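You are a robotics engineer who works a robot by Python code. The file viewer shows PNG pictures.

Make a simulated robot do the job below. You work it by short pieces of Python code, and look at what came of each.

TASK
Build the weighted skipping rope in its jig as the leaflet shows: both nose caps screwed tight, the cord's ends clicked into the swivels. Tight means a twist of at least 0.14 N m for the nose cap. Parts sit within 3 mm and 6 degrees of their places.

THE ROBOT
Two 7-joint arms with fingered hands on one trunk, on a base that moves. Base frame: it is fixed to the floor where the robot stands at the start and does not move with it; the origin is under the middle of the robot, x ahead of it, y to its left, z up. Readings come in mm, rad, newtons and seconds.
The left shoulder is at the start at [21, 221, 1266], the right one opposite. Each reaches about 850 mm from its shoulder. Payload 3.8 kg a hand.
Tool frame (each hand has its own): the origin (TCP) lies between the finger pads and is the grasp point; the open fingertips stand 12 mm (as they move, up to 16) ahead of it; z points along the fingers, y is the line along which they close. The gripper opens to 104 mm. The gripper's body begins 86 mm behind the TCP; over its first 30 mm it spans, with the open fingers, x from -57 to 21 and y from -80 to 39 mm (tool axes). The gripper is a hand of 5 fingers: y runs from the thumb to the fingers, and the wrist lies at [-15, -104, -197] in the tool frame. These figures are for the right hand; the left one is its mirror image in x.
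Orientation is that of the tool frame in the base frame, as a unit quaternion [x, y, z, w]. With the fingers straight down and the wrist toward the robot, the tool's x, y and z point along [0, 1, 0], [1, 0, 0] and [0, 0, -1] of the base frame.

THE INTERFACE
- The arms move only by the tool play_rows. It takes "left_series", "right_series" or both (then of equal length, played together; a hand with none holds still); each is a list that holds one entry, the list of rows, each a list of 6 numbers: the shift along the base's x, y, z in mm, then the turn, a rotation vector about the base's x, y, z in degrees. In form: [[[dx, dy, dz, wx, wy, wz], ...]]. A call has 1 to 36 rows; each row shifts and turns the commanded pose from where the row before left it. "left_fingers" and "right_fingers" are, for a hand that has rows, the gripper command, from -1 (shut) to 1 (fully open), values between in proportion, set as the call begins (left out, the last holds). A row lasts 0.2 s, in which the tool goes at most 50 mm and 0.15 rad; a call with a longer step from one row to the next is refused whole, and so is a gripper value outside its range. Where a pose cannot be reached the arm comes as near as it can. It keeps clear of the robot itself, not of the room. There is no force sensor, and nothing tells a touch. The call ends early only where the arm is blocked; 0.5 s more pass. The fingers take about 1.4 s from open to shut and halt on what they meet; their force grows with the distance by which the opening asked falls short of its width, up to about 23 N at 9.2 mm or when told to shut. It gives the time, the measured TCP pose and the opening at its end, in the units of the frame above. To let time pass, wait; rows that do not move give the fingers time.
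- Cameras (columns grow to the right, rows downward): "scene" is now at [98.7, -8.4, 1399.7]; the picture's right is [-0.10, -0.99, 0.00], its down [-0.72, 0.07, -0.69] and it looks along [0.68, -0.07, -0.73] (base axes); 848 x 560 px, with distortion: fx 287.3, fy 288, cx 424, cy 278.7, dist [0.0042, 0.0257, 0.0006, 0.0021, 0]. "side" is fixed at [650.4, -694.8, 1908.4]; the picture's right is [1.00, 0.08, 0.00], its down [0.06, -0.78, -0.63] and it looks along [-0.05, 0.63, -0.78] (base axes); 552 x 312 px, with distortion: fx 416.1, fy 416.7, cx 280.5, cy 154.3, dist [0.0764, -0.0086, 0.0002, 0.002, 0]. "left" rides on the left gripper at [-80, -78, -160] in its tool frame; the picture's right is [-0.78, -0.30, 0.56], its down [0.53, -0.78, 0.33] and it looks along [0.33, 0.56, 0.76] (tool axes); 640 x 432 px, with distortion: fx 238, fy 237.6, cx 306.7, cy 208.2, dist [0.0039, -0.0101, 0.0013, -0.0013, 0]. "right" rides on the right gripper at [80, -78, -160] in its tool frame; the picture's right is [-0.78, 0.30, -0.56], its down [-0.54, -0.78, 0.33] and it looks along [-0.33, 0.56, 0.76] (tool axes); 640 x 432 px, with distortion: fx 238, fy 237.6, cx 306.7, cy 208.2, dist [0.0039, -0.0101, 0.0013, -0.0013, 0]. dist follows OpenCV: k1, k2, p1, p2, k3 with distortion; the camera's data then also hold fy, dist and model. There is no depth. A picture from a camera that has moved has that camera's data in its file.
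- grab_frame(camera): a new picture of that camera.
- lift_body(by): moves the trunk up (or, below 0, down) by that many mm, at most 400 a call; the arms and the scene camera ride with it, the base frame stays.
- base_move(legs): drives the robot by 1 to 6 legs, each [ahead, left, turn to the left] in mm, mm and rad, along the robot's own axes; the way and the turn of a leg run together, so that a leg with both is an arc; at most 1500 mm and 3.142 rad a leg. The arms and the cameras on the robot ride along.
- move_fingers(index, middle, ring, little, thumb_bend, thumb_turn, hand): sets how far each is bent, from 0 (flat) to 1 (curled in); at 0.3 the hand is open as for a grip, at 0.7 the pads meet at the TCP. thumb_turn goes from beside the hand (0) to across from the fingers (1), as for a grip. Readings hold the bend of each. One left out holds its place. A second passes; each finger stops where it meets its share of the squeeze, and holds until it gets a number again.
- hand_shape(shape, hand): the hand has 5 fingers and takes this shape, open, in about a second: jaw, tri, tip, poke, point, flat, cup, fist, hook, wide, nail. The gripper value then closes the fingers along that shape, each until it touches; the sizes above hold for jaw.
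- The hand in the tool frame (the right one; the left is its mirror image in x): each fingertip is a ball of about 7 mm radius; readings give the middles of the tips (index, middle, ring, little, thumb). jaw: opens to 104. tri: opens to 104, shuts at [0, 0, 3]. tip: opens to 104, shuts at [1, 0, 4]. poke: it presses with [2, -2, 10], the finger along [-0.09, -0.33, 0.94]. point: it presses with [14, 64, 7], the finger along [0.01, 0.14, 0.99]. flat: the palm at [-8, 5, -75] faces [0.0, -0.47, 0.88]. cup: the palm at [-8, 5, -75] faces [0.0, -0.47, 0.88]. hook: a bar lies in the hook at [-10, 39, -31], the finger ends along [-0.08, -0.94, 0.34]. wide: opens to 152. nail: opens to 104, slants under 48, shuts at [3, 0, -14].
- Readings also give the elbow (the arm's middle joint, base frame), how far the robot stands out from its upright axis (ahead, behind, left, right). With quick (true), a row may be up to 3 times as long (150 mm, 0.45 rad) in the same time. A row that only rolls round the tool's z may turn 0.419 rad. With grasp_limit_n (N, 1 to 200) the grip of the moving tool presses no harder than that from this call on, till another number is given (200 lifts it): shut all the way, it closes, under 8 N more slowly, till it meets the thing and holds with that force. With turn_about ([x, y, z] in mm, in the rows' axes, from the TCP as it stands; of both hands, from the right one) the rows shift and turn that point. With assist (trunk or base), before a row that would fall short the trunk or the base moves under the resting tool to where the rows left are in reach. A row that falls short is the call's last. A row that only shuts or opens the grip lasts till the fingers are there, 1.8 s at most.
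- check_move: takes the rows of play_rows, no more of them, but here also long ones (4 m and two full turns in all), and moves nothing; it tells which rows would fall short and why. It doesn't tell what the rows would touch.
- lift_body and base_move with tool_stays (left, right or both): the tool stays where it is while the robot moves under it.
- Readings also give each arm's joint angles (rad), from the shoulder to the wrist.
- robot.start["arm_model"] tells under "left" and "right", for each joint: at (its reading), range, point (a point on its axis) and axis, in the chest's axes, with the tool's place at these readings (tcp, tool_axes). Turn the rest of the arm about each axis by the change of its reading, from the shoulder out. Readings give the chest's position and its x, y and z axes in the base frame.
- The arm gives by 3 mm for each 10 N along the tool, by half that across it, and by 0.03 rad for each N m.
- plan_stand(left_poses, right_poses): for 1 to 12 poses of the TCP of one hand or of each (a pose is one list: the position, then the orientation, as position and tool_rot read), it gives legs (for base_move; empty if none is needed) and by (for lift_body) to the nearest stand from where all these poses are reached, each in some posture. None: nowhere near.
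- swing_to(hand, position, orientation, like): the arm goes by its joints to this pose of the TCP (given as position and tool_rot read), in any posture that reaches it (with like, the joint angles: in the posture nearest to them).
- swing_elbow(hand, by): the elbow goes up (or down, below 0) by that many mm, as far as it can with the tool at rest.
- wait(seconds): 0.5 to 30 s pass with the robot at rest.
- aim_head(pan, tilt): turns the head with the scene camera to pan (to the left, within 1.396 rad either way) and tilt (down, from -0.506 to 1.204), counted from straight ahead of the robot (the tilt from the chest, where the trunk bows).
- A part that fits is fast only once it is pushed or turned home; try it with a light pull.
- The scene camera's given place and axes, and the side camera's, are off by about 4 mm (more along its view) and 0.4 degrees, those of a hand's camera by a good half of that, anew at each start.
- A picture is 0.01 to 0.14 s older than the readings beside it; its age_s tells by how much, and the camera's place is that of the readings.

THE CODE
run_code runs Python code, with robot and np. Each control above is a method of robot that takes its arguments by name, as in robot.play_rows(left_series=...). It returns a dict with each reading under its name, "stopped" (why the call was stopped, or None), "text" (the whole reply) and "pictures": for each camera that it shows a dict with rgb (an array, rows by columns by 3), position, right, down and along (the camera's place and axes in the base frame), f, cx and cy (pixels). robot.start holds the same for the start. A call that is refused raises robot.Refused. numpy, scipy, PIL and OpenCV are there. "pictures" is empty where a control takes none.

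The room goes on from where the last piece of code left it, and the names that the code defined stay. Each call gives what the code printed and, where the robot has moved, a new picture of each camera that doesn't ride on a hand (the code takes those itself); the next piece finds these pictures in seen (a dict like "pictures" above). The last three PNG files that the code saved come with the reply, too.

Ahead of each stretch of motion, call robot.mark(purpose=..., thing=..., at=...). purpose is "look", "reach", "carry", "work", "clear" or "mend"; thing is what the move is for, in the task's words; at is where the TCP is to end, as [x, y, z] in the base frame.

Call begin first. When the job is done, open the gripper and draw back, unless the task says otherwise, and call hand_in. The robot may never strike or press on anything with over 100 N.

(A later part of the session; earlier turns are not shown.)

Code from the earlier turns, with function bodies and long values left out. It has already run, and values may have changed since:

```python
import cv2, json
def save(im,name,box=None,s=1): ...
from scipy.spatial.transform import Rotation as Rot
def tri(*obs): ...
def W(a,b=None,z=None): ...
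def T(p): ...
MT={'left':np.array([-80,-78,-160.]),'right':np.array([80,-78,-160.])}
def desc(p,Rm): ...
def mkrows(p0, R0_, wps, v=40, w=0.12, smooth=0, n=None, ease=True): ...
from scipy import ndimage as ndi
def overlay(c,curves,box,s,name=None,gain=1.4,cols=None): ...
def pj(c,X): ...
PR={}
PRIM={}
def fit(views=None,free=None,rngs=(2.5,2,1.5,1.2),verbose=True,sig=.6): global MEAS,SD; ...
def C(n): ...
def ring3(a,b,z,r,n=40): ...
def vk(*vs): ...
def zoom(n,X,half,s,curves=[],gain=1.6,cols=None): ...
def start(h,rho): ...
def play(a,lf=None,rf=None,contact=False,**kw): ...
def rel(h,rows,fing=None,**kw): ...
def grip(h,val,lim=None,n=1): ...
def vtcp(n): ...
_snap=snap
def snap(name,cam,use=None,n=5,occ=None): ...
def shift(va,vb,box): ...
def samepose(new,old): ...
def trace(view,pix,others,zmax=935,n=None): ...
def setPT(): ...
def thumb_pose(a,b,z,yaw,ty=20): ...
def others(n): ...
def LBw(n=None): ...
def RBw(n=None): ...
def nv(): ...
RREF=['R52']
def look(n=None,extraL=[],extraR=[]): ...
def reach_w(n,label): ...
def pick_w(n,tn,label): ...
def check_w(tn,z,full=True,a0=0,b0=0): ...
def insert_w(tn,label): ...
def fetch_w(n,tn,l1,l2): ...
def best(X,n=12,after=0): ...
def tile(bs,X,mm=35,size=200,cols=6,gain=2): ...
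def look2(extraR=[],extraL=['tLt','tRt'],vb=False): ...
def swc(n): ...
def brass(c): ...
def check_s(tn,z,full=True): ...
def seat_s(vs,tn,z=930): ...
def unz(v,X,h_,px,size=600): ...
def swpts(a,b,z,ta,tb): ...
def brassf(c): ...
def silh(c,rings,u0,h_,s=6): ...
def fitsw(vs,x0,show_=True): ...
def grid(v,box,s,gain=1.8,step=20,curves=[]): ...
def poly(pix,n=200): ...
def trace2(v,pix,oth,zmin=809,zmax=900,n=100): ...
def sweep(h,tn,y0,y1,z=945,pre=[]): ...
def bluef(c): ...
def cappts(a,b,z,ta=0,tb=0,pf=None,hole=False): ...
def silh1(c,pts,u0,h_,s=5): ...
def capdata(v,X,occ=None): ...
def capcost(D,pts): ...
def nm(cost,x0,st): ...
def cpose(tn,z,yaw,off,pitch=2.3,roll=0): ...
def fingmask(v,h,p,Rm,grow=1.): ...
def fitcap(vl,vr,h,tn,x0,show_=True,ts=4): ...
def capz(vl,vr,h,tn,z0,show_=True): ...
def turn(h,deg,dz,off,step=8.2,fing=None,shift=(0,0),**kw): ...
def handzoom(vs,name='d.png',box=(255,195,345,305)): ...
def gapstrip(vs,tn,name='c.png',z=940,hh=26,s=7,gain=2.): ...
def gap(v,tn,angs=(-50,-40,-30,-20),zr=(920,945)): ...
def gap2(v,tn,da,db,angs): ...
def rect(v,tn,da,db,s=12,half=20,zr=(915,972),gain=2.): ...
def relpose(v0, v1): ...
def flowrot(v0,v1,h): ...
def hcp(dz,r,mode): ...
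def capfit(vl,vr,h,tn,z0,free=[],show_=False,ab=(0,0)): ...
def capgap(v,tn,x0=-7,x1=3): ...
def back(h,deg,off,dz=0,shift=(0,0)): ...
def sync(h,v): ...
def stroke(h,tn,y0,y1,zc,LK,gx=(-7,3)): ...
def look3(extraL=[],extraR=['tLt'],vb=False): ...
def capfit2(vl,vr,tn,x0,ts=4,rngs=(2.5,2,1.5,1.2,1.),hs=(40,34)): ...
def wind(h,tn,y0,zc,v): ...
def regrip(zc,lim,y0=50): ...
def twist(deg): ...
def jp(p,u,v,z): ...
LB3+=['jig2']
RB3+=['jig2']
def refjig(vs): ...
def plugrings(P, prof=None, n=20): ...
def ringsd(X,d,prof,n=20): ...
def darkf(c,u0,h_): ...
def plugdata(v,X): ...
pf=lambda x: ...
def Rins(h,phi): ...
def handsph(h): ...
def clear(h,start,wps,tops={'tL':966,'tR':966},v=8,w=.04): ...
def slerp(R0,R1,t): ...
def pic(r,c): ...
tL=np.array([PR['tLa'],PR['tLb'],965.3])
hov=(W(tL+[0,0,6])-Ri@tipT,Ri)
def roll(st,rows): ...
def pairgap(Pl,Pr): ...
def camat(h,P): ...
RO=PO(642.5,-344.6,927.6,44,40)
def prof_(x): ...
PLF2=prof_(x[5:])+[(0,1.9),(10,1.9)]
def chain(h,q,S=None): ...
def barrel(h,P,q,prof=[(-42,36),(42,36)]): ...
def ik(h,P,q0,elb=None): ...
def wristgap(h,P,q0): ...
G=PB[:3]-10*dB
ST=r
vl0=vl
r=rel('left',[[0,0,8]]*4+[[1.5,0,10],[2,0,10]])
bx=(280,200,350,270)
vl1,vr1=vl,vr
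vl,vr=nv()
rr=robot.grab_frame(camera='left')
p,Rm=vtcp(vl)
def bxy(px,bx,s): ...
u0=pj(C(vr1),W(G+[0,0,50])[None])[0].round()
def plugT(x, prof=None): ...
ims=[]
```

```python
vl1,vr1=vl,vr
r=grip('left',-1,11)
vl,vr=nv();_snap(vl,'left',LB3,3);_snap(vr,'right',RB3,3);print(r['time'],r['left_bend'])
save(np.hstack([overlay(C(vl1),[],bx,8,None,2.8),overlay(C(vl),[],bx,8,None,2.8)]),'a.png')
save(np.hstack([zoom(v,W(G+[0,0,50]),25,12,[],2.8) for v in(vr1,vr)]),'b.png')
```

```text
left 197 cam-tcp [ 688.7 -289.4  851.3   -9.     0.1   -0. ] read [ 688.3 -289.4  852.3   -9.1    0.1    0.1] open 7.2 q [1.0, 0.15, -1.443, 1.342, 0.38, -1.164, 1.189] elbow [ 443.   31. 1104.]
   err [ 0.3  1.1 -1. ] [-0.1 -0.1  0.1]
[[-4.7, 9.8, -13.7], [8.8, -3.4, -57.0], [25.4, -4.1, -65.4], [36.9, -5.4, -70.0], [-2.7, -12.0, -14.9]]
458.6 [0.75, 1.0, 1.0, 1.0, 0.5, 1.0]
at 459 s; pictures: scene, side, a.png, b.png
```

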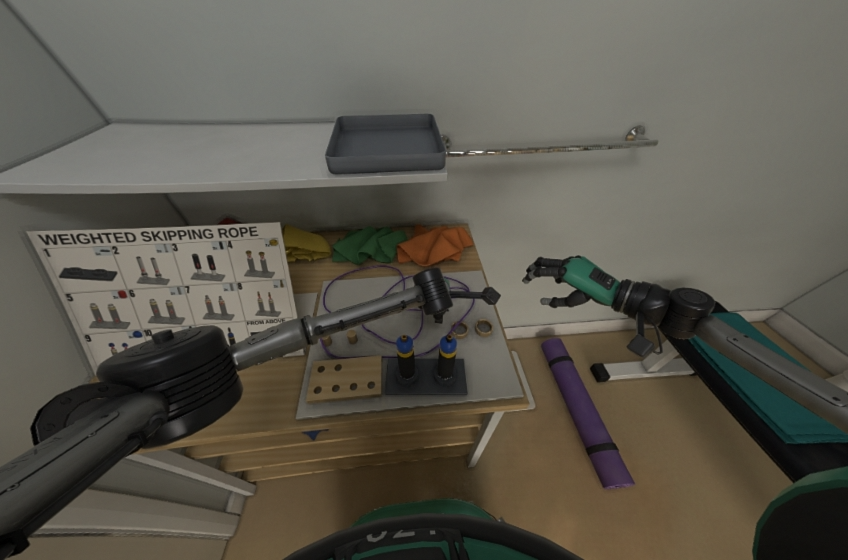

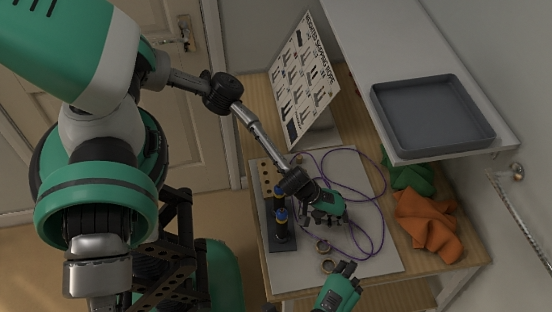

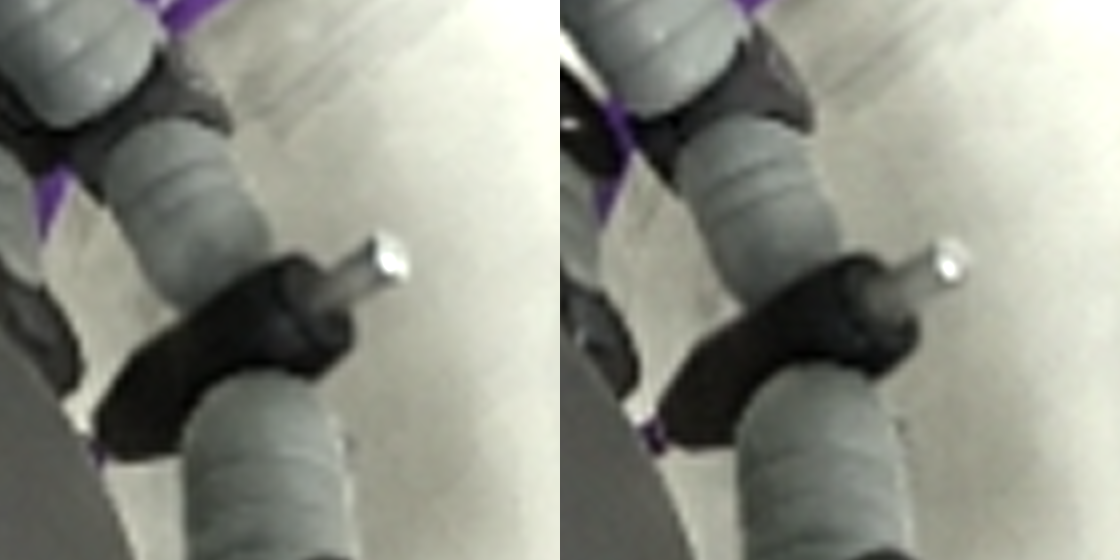

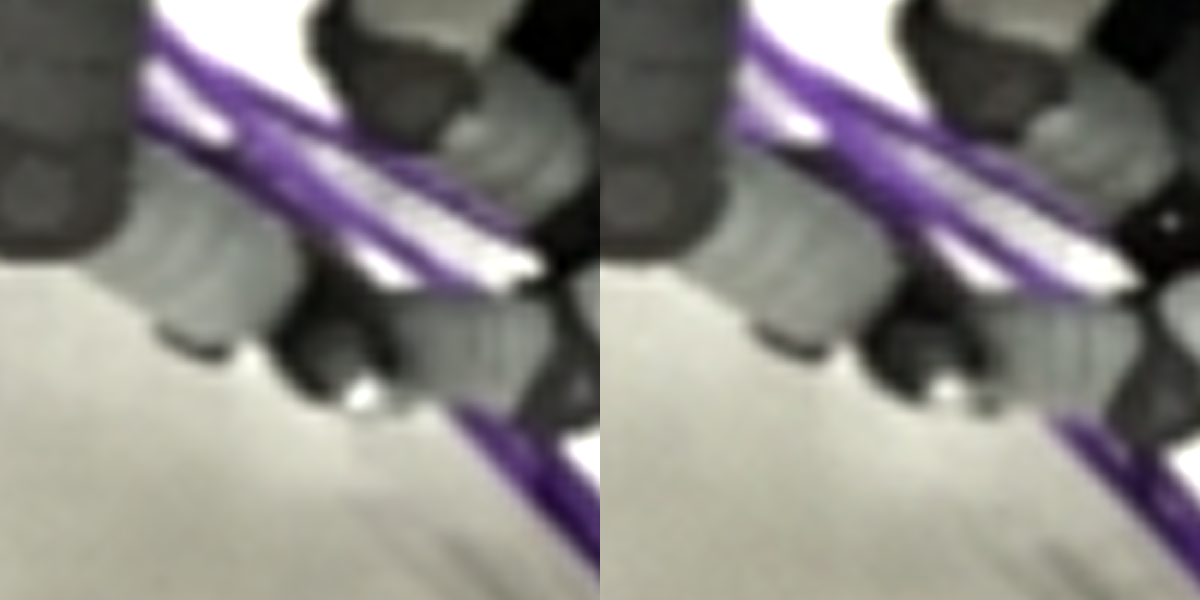

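```python
def Rfor(R0,dT):
    d=R0@dT;d=d/np.linalg.norm(d);ax=np.cross(d,[0,0,-1.]);s=np.linalg.norm(ax)
    return Rot.from_rotvec(ax/max(s,1e-9)*np.arctan2(s,-d[2])).as_matrix()@R0
xT=np.array([-12.3,-2.6,-12,11,-7.5]);dT=plugT(xT)[1];tipT=xT[:3]+10*dT
Ri=Rfor(Rins('left',-40),dT)
hov=(W(tL+[0,0,9])-Ri@tipT,Ri);print(desc(*hov),T(Ri[:,2]).round(2))
stl=start('left',0);Rp=stl[1]
cw=[(W(698,-303,900),Rp),(W(692,-292,962),slerp(Rp,Ri,.14)),(W(648,-260,1008),slerp(Rp,Ri,.52)),(W(590,-228,1026),slerp(Rp,Ri,.87)),(W(548,-219,1024),Ri),(hov[0]+[0,0,8],Ri),hov]
rowsL=mkrows(*stl,cw,v=22,w=.12,smooth=1);N=len(rowsL)
sync('right',vr);str_=start('right',0)
k0=int(N*.5);rowsR=[[0]*6]*k0+mkrows(*str_,[RO],n=N-k0-2)+[[0]*6]*2
t1=robot.check_move(left_series=[rowsL])['text'];t2=robot.check_move(right_series=[rowsR])['text'];print(N,t1[:30],t2[:30])
PL_=roll(stl,rowsL);print([round(pairgap(a_,b_)) for a_,b_ in zip(PL_,roll(str_,rowsR))])
print(clear('left',cw[1],cw[2:]),desc(*PL_[-1]),desc(*PL_[-2]))
```

```text
[ 564.3 -212.2  998.9 -130.7    7.5  101. ] [ 0.76 -0.62  0.19]
25 every row is in reach
left fin every row is in reach
right fi
[89, 87, 93, 106, 122, 139, 144, 146, 149, 153, 157, 161, 160, 152, 146, 138, 132, 127, 123, 120, 117, 117, 120, 121, 120]
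(np.float64(19.2), 'tL', 'sphere', 20, 'at 0.98', array([ 558., -182.,  992.])) [ 564.3 -212.2  998.9 -130.7    7.5  101. ] [ 559.3 -214.3 1010.2 -130.7    7.5  101. ]
at 459 s; pictures: scene, side
```

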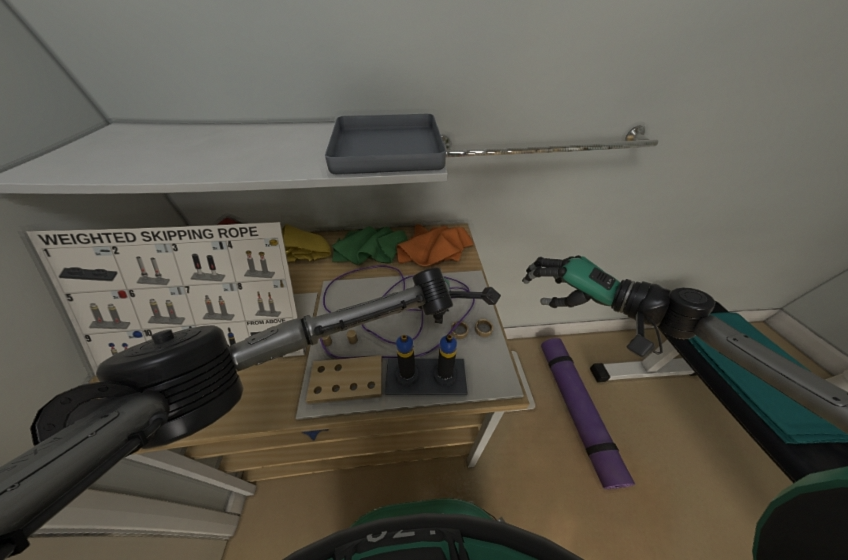

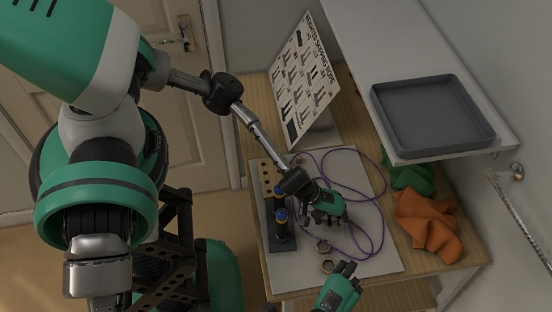

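```python
for pr in PRIM['rack']:
    print(pr[0],np.round(np.array(pr[2](PR),float),0).tolist())
for phi in(-40,-50,-60):
    Rj=Rfor(Rins('left',phi),dT);P=(W(tL+[0,0,-14])-Rj@tipT,Rj)
    print(phi,'cam',T(P[0]+Rj@MT['left']).round(0),'wrist',T(P[0]+Rj@[15,-104,-197]).round(0))
```

```text
seg [[606.0, -4.0, 824.0], [605.0, -151.0, 824.0]]
seg [[526.0, -3.0, 824.0], [606.0, -4.0, 824.0]]
seg [[525.0, -151.0, 824.0], [605.0, -151.0, 824.0]]
circ [586.0, -23.0, 824.0, 8.0]
circ [585.0, -59.0, 824.0, 8.0]
-40 cam [498. -72. 858.] wrist [481.  -8. 940.]
-50 cam [522. -64. 858.] wrist [516.   2. 940.]
-60 cam [547. -60. 858.] wrist [553.   6. 940.]
at 459 s; pictures: none, as the robot has not moved
```

```python
Ri=Rfor(Rins('left',-47),dT)
hov=(W(tL+[0,0,9])-Ri@tipT,Ri)
cw=[(W(698,-303,900),Rp),(W(692,-292,962),slerp(Rp,Ri,.14)),(W(648,-260,1008),slerp(Rp,Ri,.52)),(W(590,-228,1026),slerp(Rp,Ri,.87)),(W(548,-219,1024),Ri),(hov[0]+[0,0,8],Ri),hov]
rowsL=mkrows(*stl,cw,v=22,w=.12,smooth=1);N=len(rowsL)
k0=int(N*.5);rowsR=[[0]*6]*k0+mkrows(*str_,[RO],n=N-k0-2)+[[0]*6]*2
t1=robot.check_move(left_series=[rowsL])['text'];t2=robot.check_move(right_series=[rowsR])['text']
assert 'every row is in reach' in t1 and 'every row is in reach' in t2,(t1,t2)
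robot.mark(purpose='carry',thing="cord's end",at=hov[0].round(1).tolist())
vl1=vl
r=play({'left':rowsL,'right':rowsR})
vl,vr=nv()
_snap(vl,'left',LB3,3);_snap(vr,'right',RB3,3)
print(r['left_fingertips'],r['time'])
save(np.hstack([overlay(C(vl),[],(275,185,365,275),7,None,2.0),zoom(vr,W(tL+[0,0,20]),45,7,[],2.0)]),'a.png')
save(C(vl),'b.png',s=2);save(C(vr),'c.png',s=2)
```

```text
left 198 cam-tcp [ 564.8 -214.   997.4 -137.8    7.7  100.9] read [ 563.9 -212.1  997.9 -137.7    7.5  101. ] open 7.2 q [1.299, 0.833, -2.157, 1.805, -2.356, -0.963, 1.784] elbow [ 400.  220. 1188.]
right 199 cam-tcp [ 641.7 -343.3  928.3   44.4   40.4   -0.3] read [ 642.6 -346.3  928.7   44.2   40.3   -0.3] open 46.2 q [0.045, 0.986, -0.513, 1.923, 2.222, -0.187, -1.426] elbow [ 229. -659. 1090.]
   err [ 1.4 -1.  -1.5] [-0.1  0.2 -0.1]
   err [-0.8  1.3  0.7] [ 0.1 -0.5  0.1]
[[-4.6, 10.2, -13.9], [8.4, -1.9, -58.9], [25.4, -4.1, -65.4], [36.9, -5.4, -70.0], [-2.7, -12.0, -14.9]] 464.3
at 465 s; pictures: scene, side, a.png, b.png, c.png
```

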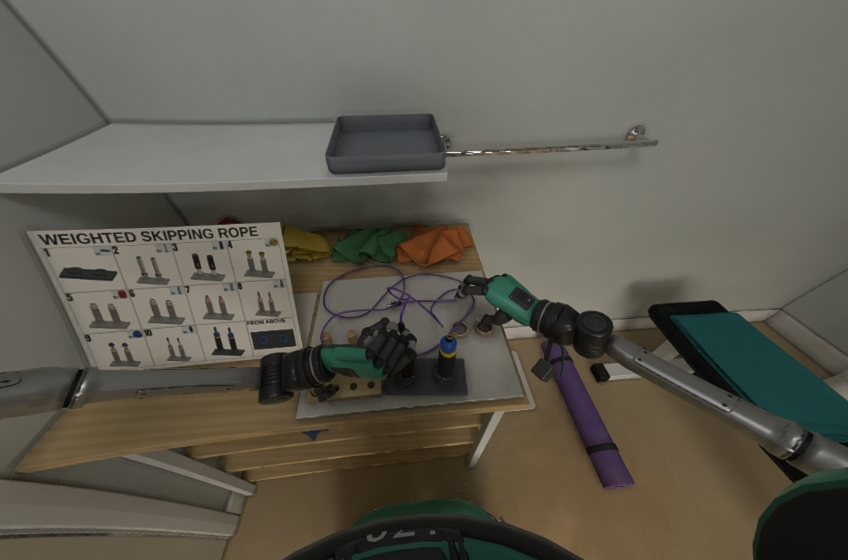

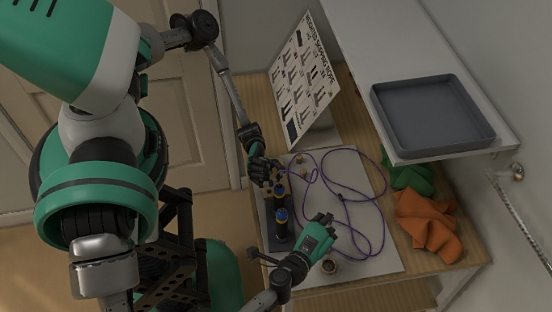

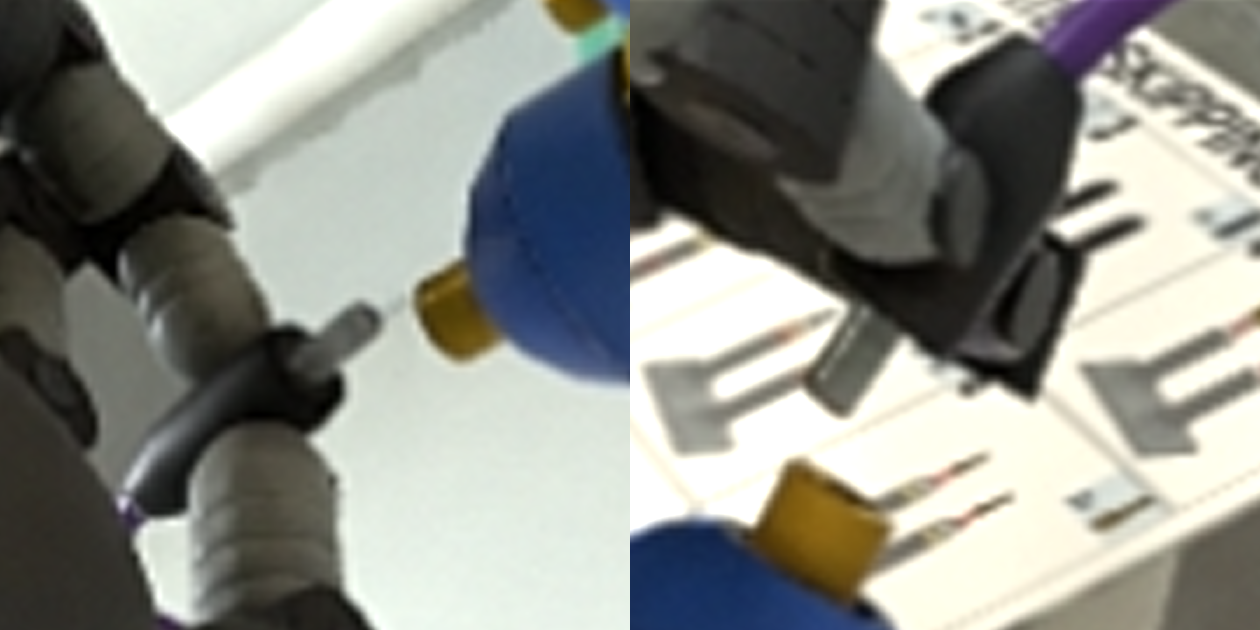

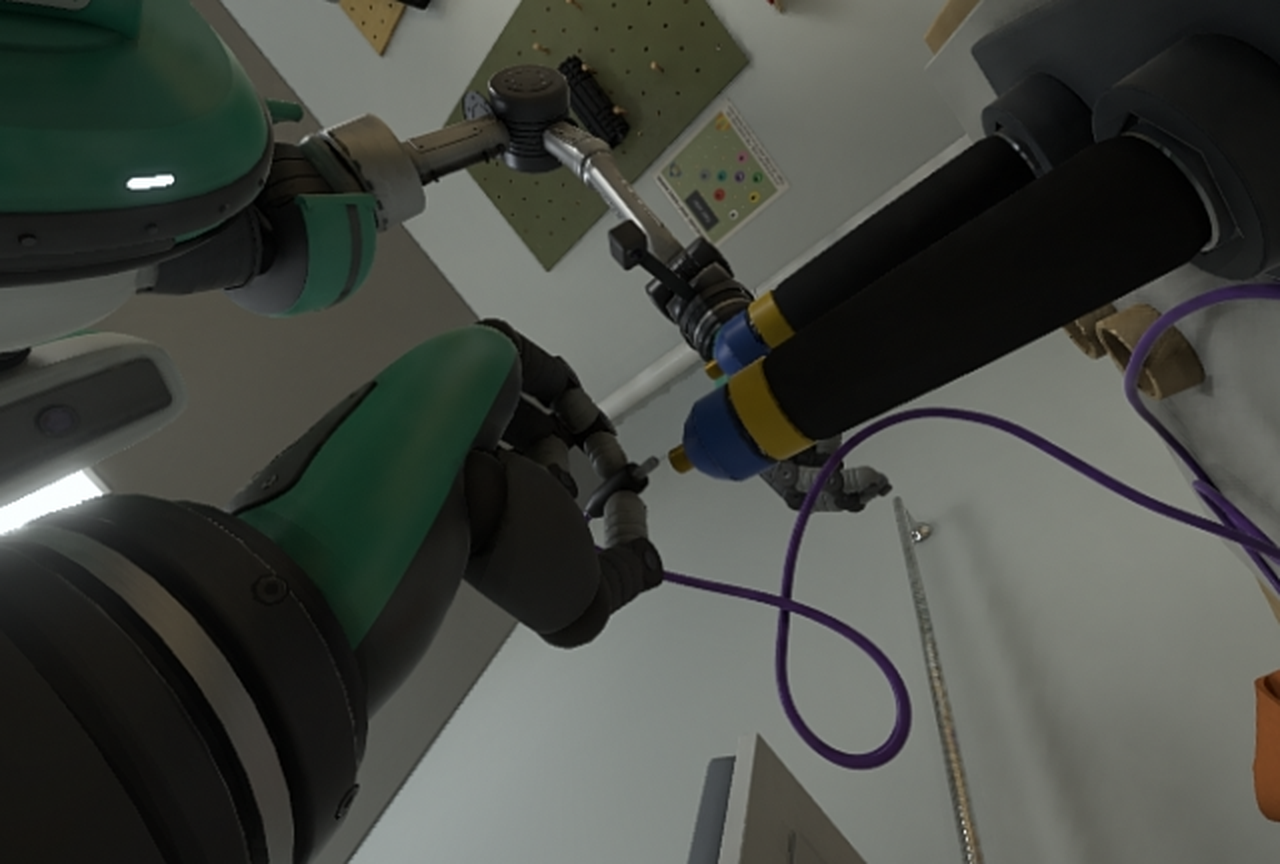

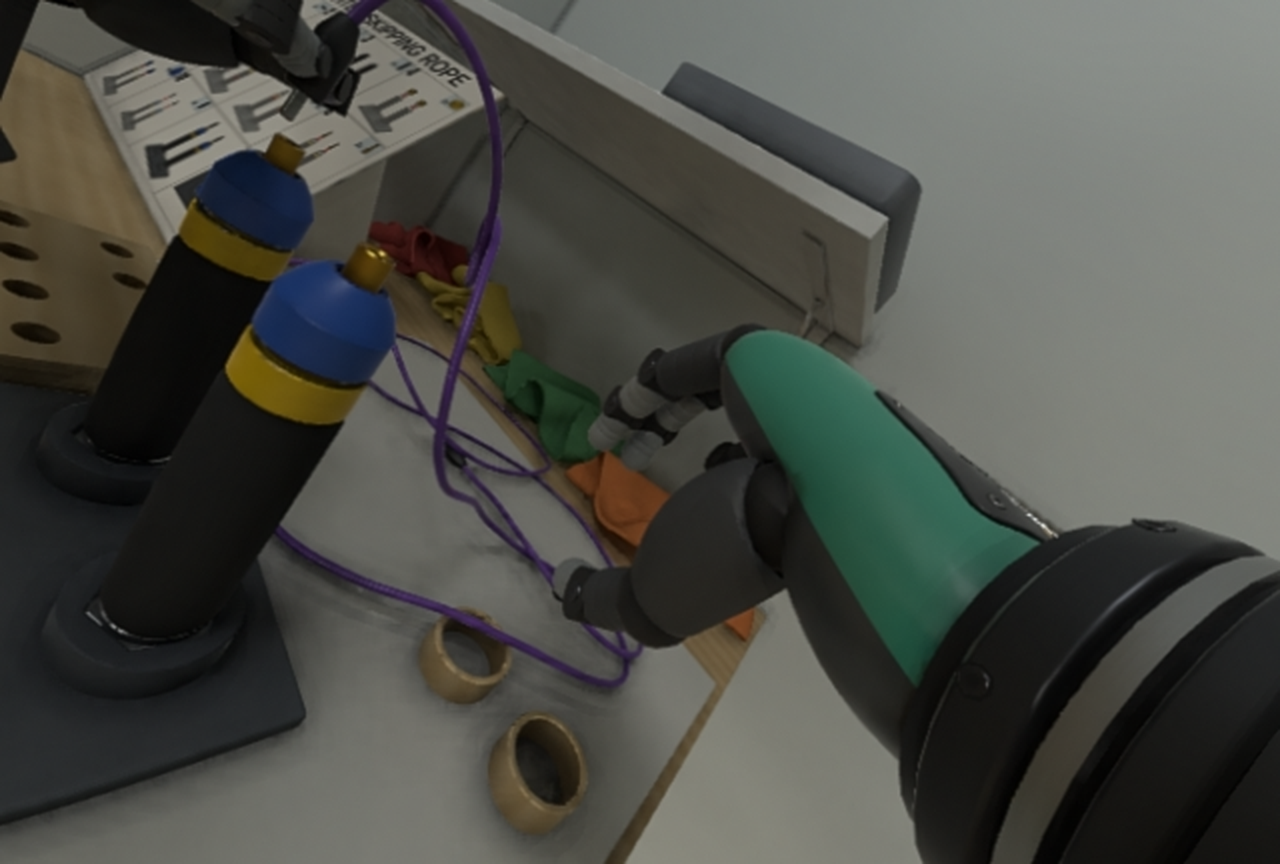

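```python
_snap('Sx','side',None,4);_snap('Hx','scene',None,4);_snap(vl,'left',LB3,4);_snap(vr,'right',RB3,4)
save(overlay(C('Hx'),[],(310,255,500,375),7,None,1.8),'a.png')
save(overlay(C('Sx'),[],(255,135,400,275),8,None,1.6),'b.png')
save(overlay(C(vr),[],(130,0,340,360),3.6,None,2.0),'c.png')
```

```text
at 465 s; pictures: a.png, b.png, c.png
```

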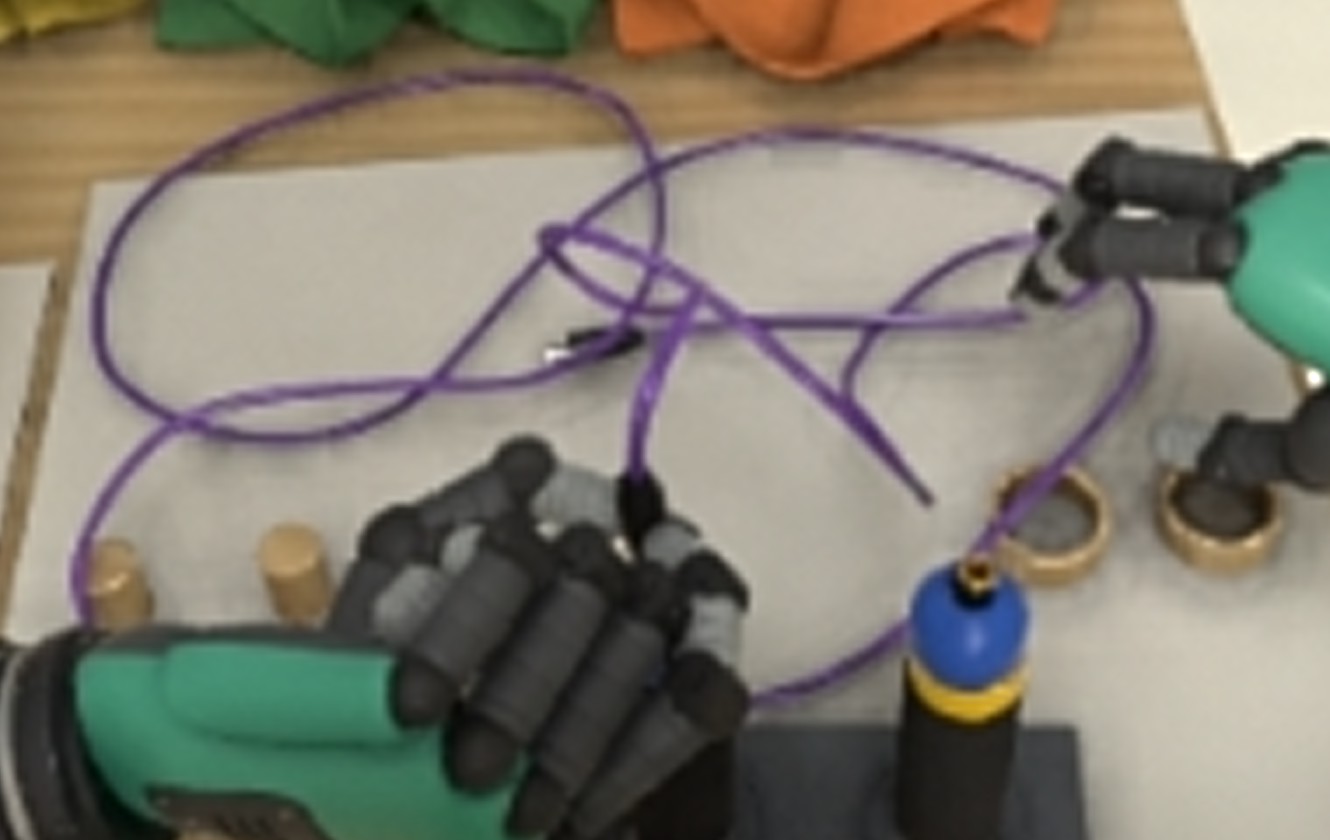

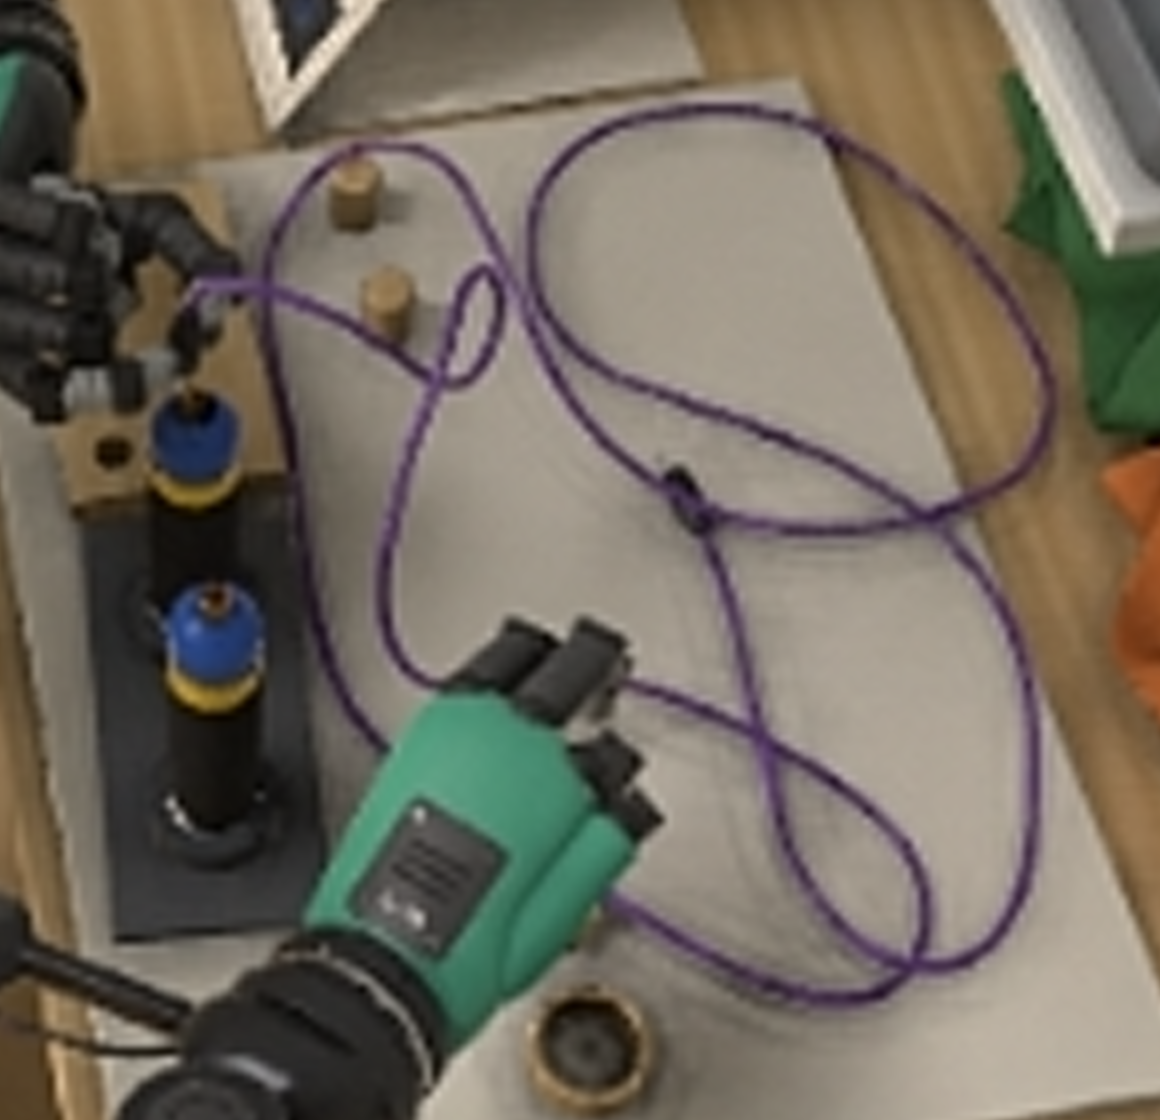

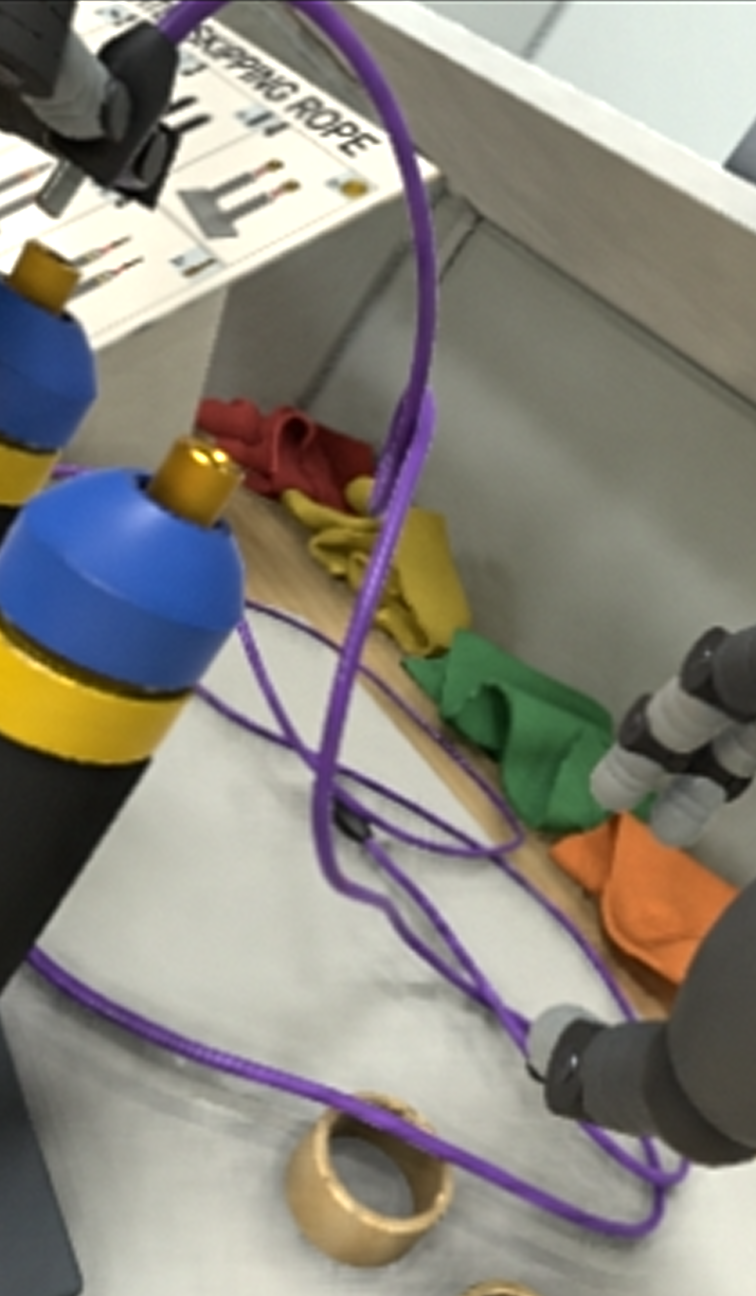

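```python
snap(vl,'left',LB3,n=8);snap(vr,'right',RB3,n=8);fit([vl,vr],free=vk(vl,vr),rngs=(2.5,2,1.5,1.2));RREF[0]=vr
print(PR['srn'],desc(*vtcp(vl)))
def swr(X,r=4.55): return [ring3(X[0],X[1],X[2],r,24),ring3(X[0],X[1],X[2]-6,r,24)]
p,Rm=vtcp(vl);rg=[q_@Rm.T+p for q_ in plugT(xT)[0]]
X0=tL+[0,0,10]
save(np.hstack([zoom(v,W(X0),25,14,[],gn) for v,gn in((vl,2.0),(vr,1.7))]),'a.png')
save(np.hstack([zoom(v,W(X0),25,14,rg+swr(tL),gn) for v,gn in((vl,2.0),(vr,1.7))]),'b.png')
```

```text
L185 72 mad 0.5 [-0.36 -0.51 -0.11 -0.18 -0.03  0.24]
R185 168 mad 0.26 [ 0.6   0.55 -0.56  0.17 -0.07 -0.02]

4.562339749317323 [ 563.7 -214.4  997.1 -138.     7.7  100.7]
at 465 s; pictures: a.png, b.png
```

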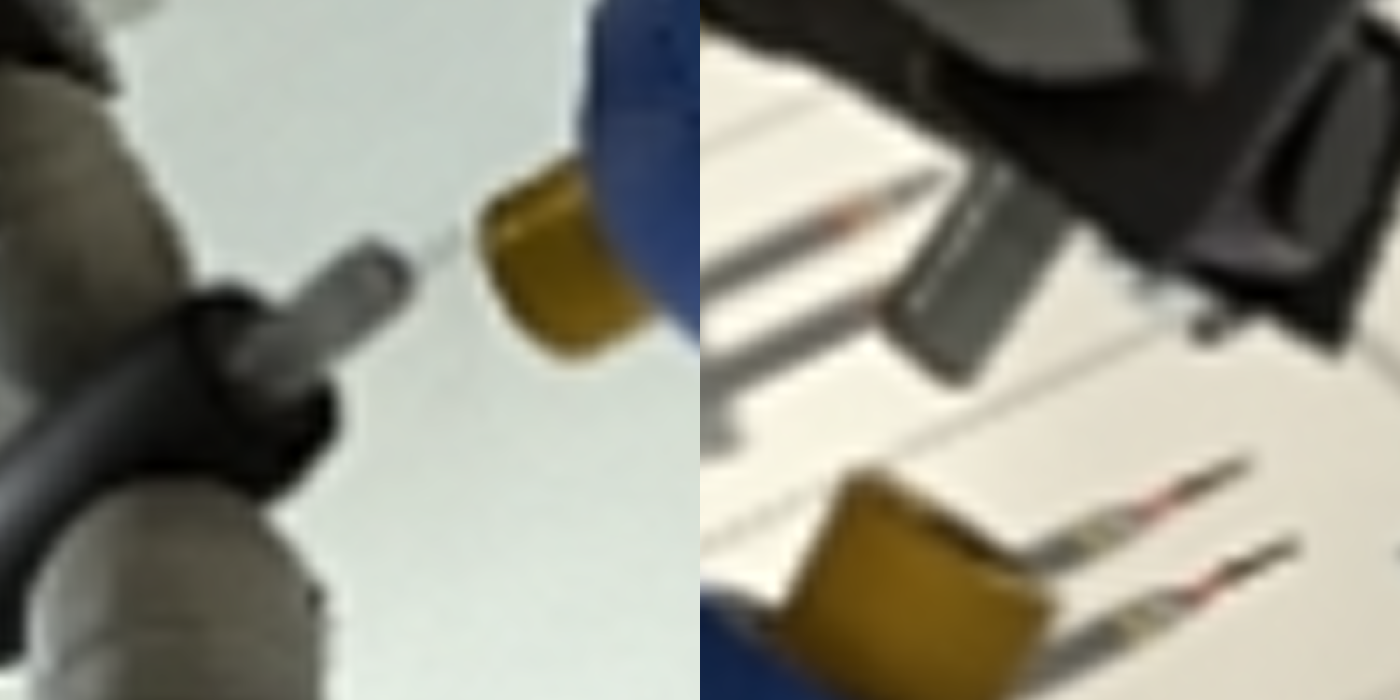

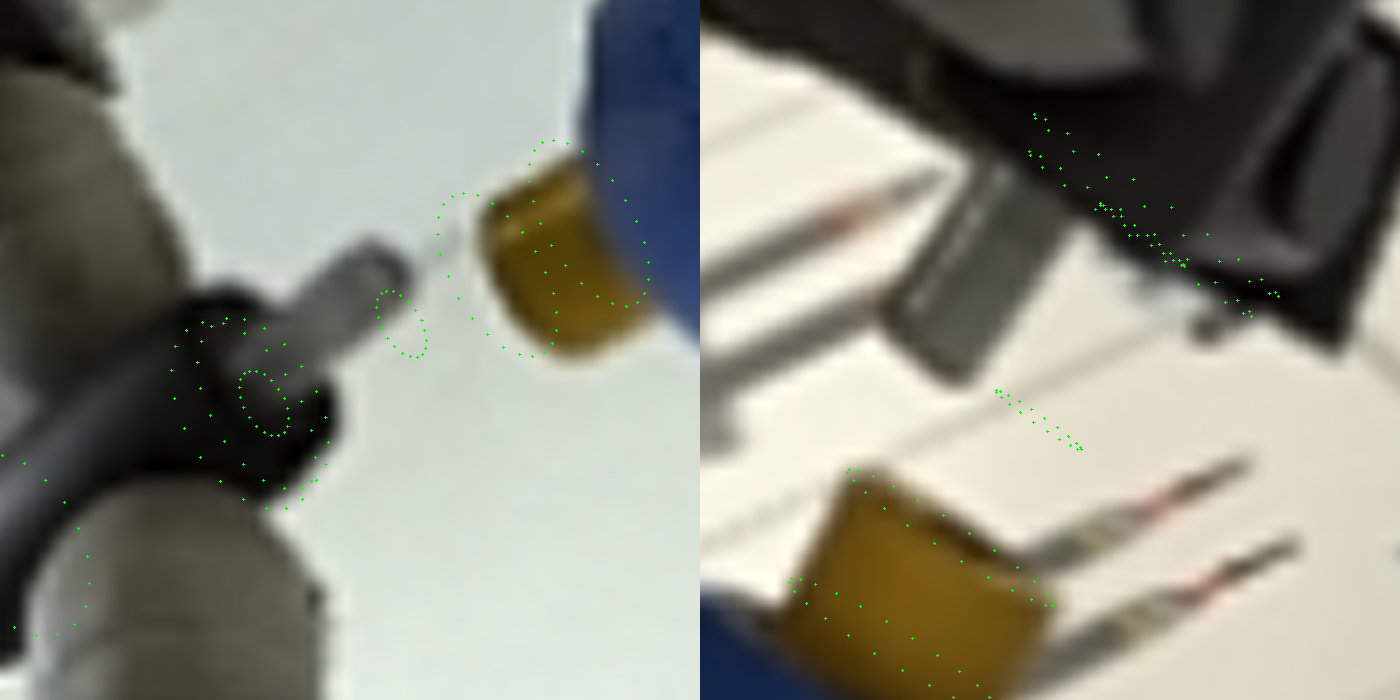

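```python
from scipy.spatial import ConvexHull
from scipy.optimize import least_squares
def hullpts(c,X,step=.6):
    u=pj(c,X);H=u[ConvexHull(u).vertices];P_=[];N_=[]
    E=np.roll(H,-1,0)-H;L=np.linalg.norm(E,axis=1);s=np.r_[0,np.cumsum(L)]
    for t in np.arange(0,s[-1],step):
        i=np.searchsorted(s,t,'right')-1;e=E[i]/L[i];P_.append(H[i]+e*(t-s[i]));N_.append([e[1],-e[0]])
    return np.array(P_),np.array(N_)
def sdist(c,X,m):
    u=pj(c,X);eq=ConvexHull(u).equations;return (m@eq[:,:2].T+eq[:,2]).max(1)
def edges(c,X,keep,rng=2.0,ch=2,mn=10):
    im=ndi.gaussian_filter(c['rgb'][...,ch].astype(float),.4);P_,N_=hullpts(c,X);k=keep(P_);P_,N_=P_[k],N_[k];ts=np.arange(-rng,rng+.01,.1);out=[]
    for p_,n_ in zip(P_,N_):
        S=p_+ts[:,None]*n_;f=ndi.map_coordinates(im,[S[:,1],S[:,0]],order=3,prefilter=True) if 0 else cv2.remap(im.astype(np.float32),S[:,0][None].astype(np.float32),S[:,1][None].astype(np.float32),cv2.INTER_CUBIC)[0]
        gr=ndi.gaussian_filter1d(f,3,order=1,mode='nearest')*10;j=np.argmax(gr)
        if 2<j<len(ts)-3 and gr[j]>mn: out.append(S[j])
    return np.array(out).reshape(-1,2)
def cylW(X,d,L,r): return np.vstack(ringsd(np.array(X,float),np.array(d,float)/np.linalg.norm(d),[(0,r),(-L,r)],32))
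def along(c,A_,B_,t0,t1):
    a_,b_=pj(c,np.array([A_,B_]));e=b_-a_
    return lambda P_:((P_-a_)@e/(e@e)>t0)&((P_-a_)@e/(e@e)<t1)
def shifted(c,du): c=dict(c);c['cx']=c['cx']+du[0];c['cy']=c['cy']+du[1];return c
def fitsw(v,X,du=(0,0),r=4.6,tmax=.6):
    du=np.array(du,float);Xw=W(X);M=cylW(Xw,[0,0,1],12,r)
    for rng in(2,1.5,1.2):
        c=shifted(C(v),du);m=edges(c,M,along(c,Xw,Xw-[0,0,8],-2,tmax),rng)
        du=least_squares(lambda x:sdist(shifted(C(v),x),M,m),du,loss='soft_l1',f_scale=.2).x
    c=shifted(C(v),du);return c,du,m,np.abs(sdist(c,M,m)).mean()
def fitpin(cs,tip,dv,r=2.0,tm=(.55,.7)):
    x=np.r_[tip,dv[:2]/-dv[2],r]
    mk=lambda x:cylW(W(x[:3]),W([x[3],x[4],-1]),12,x[5])
    for rng in(2,1.5,1.2,1.2):
        dw=W([x[3],x[4],-1]);dw/=np.linalg.norm(dw)
        ms=[edges(c,mk(x),along(c,W(x[:3]),W(x[:3])-10*dw,-2,t_),rng) for c,t_ in zip(cs,tm)]
        x=least_squares(lambda x:np.concatenate([sdist(c,mk(x),m) for c,m in zip(cs,ms)]+[.3*(x[3:5]-dv[:2]/-dv[2])]),x,loss='soft_l1',f_scale=.2).x
    return x,ms,[np.abs(sdist(c,mk(x),m)).mean().round(2) for c,m in zip(cs,ms)]
def showfit(cs,X,Ms,ms,half=25,s=14,gn=1.8):
    out=[]
    for c,mm in zip(cs,ms):
        u=pj(c,W(X)[None])[0].round().astype(int);b_=np.r_[u-half,u+half];im=overlay(c,[],tuple(b_),s,None,gn)
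        for M in Ms:
            for p_ in (hullpts(c,M)[0]+.5-b_[:2])*s-.5: cv2.circle(im,(int(round(p_[0])),int(round(p_[1]))),1,(0,255,0),-1)
        for p_ in (np.vstack(mm)+.5-b_[:2])*s-.5: cv2.circle(im,(int(round(p_[0])),int(round(p_[1]))),1,(255,0,0),-1)
        out.append(im)
    return np.hstack(out)
cl,dul,ml,el=fitsw(vl,tL,(2.9,.3));cr,dur,mr,er=fitsw(vr,tL);print(dul,el,dur,er)
Xt,e=tri((cl,unz(vl,X0,25,(390,265),700)),(cr,unz(vr,X0,25,(222,348),700)));Xb,e2=tri((cl,unz(vl,X0,25,(258,378),700)),(cr,unz(vr,X0,25,(325,195),700)));print(T(Xt)-tL,e,T(Xb)-tL,e2)
dv=T(Xt-Xb);x,ms,es=fitpin([cl,cr],T(Xt),np.array([0,0,-1.]));print('tip',(x[:3]-tL).round(2),'slope deg',np.degrees(x[3:5]).round(1),'r',x[5].round(2),es)
save(showfit([cl,cr],X0,[cylW(W(tL),[0,0,1],12,4.6),cylW(W(x[:3]),W([x[3],x[4],-1]),12,x[5])],[[ml,ms[0]],[mr,ms[1]]]),'a.png')
```

```text
[3.06299312 0.21588212] 0.08280861316866035 [ 0.35283662 -0.28064976] 0.20179207032746668
[-4.57460542  0.21758202  6.6       ] [[-0.1, 0.0], [0.1, 0.2]] [-3.29751635  2.5604528  15.4       ] [[0.6, 0.0], [-0.3, -0.8]]
tip [-4.76 -0.02  6.55] slope deg [-13.2 -18.5] r 2.13 [np.float64(0.26), np.float64(0.15)]
at 465 s; pictures: a.png
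```

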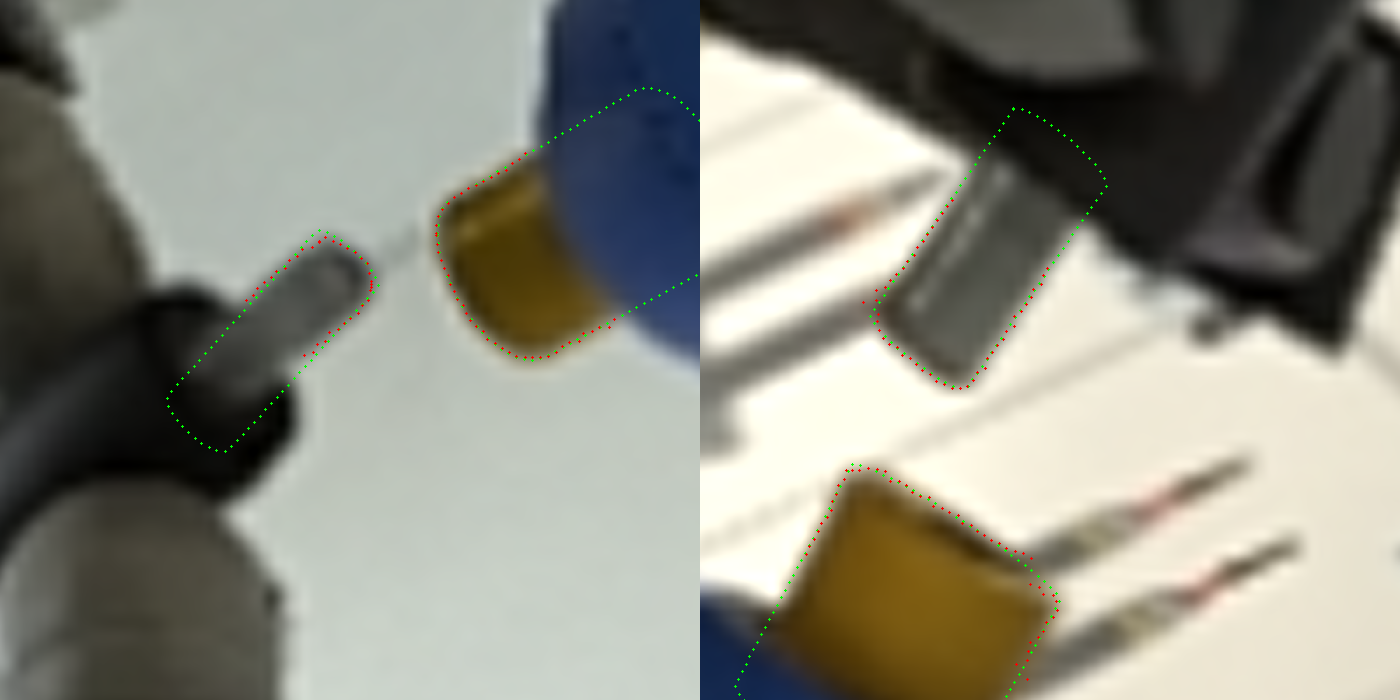

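```python
Xc=tL+[0,3,28]
save(np.hstack([zoom(vl,W(Xc),30,11.667,[],3.0)[:700,:700],zoom(vr,W(Xc),45,700/90,[],2.4)[:700,:700]]),'a.png')
save(np.hstack([zoom('Hx',W(Xc),16,700/32,[],2.2)[:700,:700],zoom('Sx',W(Xc),16,700/32,[],2.2)[:700,:700]]),'b.png')
print(T(cl['position']),T(cr['position']))
```

```text
[517.14913545 -63.48444422 881.04381259] [ 471.06628817 -401.08809945  998.21060849]
at 465 s; pictures: a.png, b.png
```

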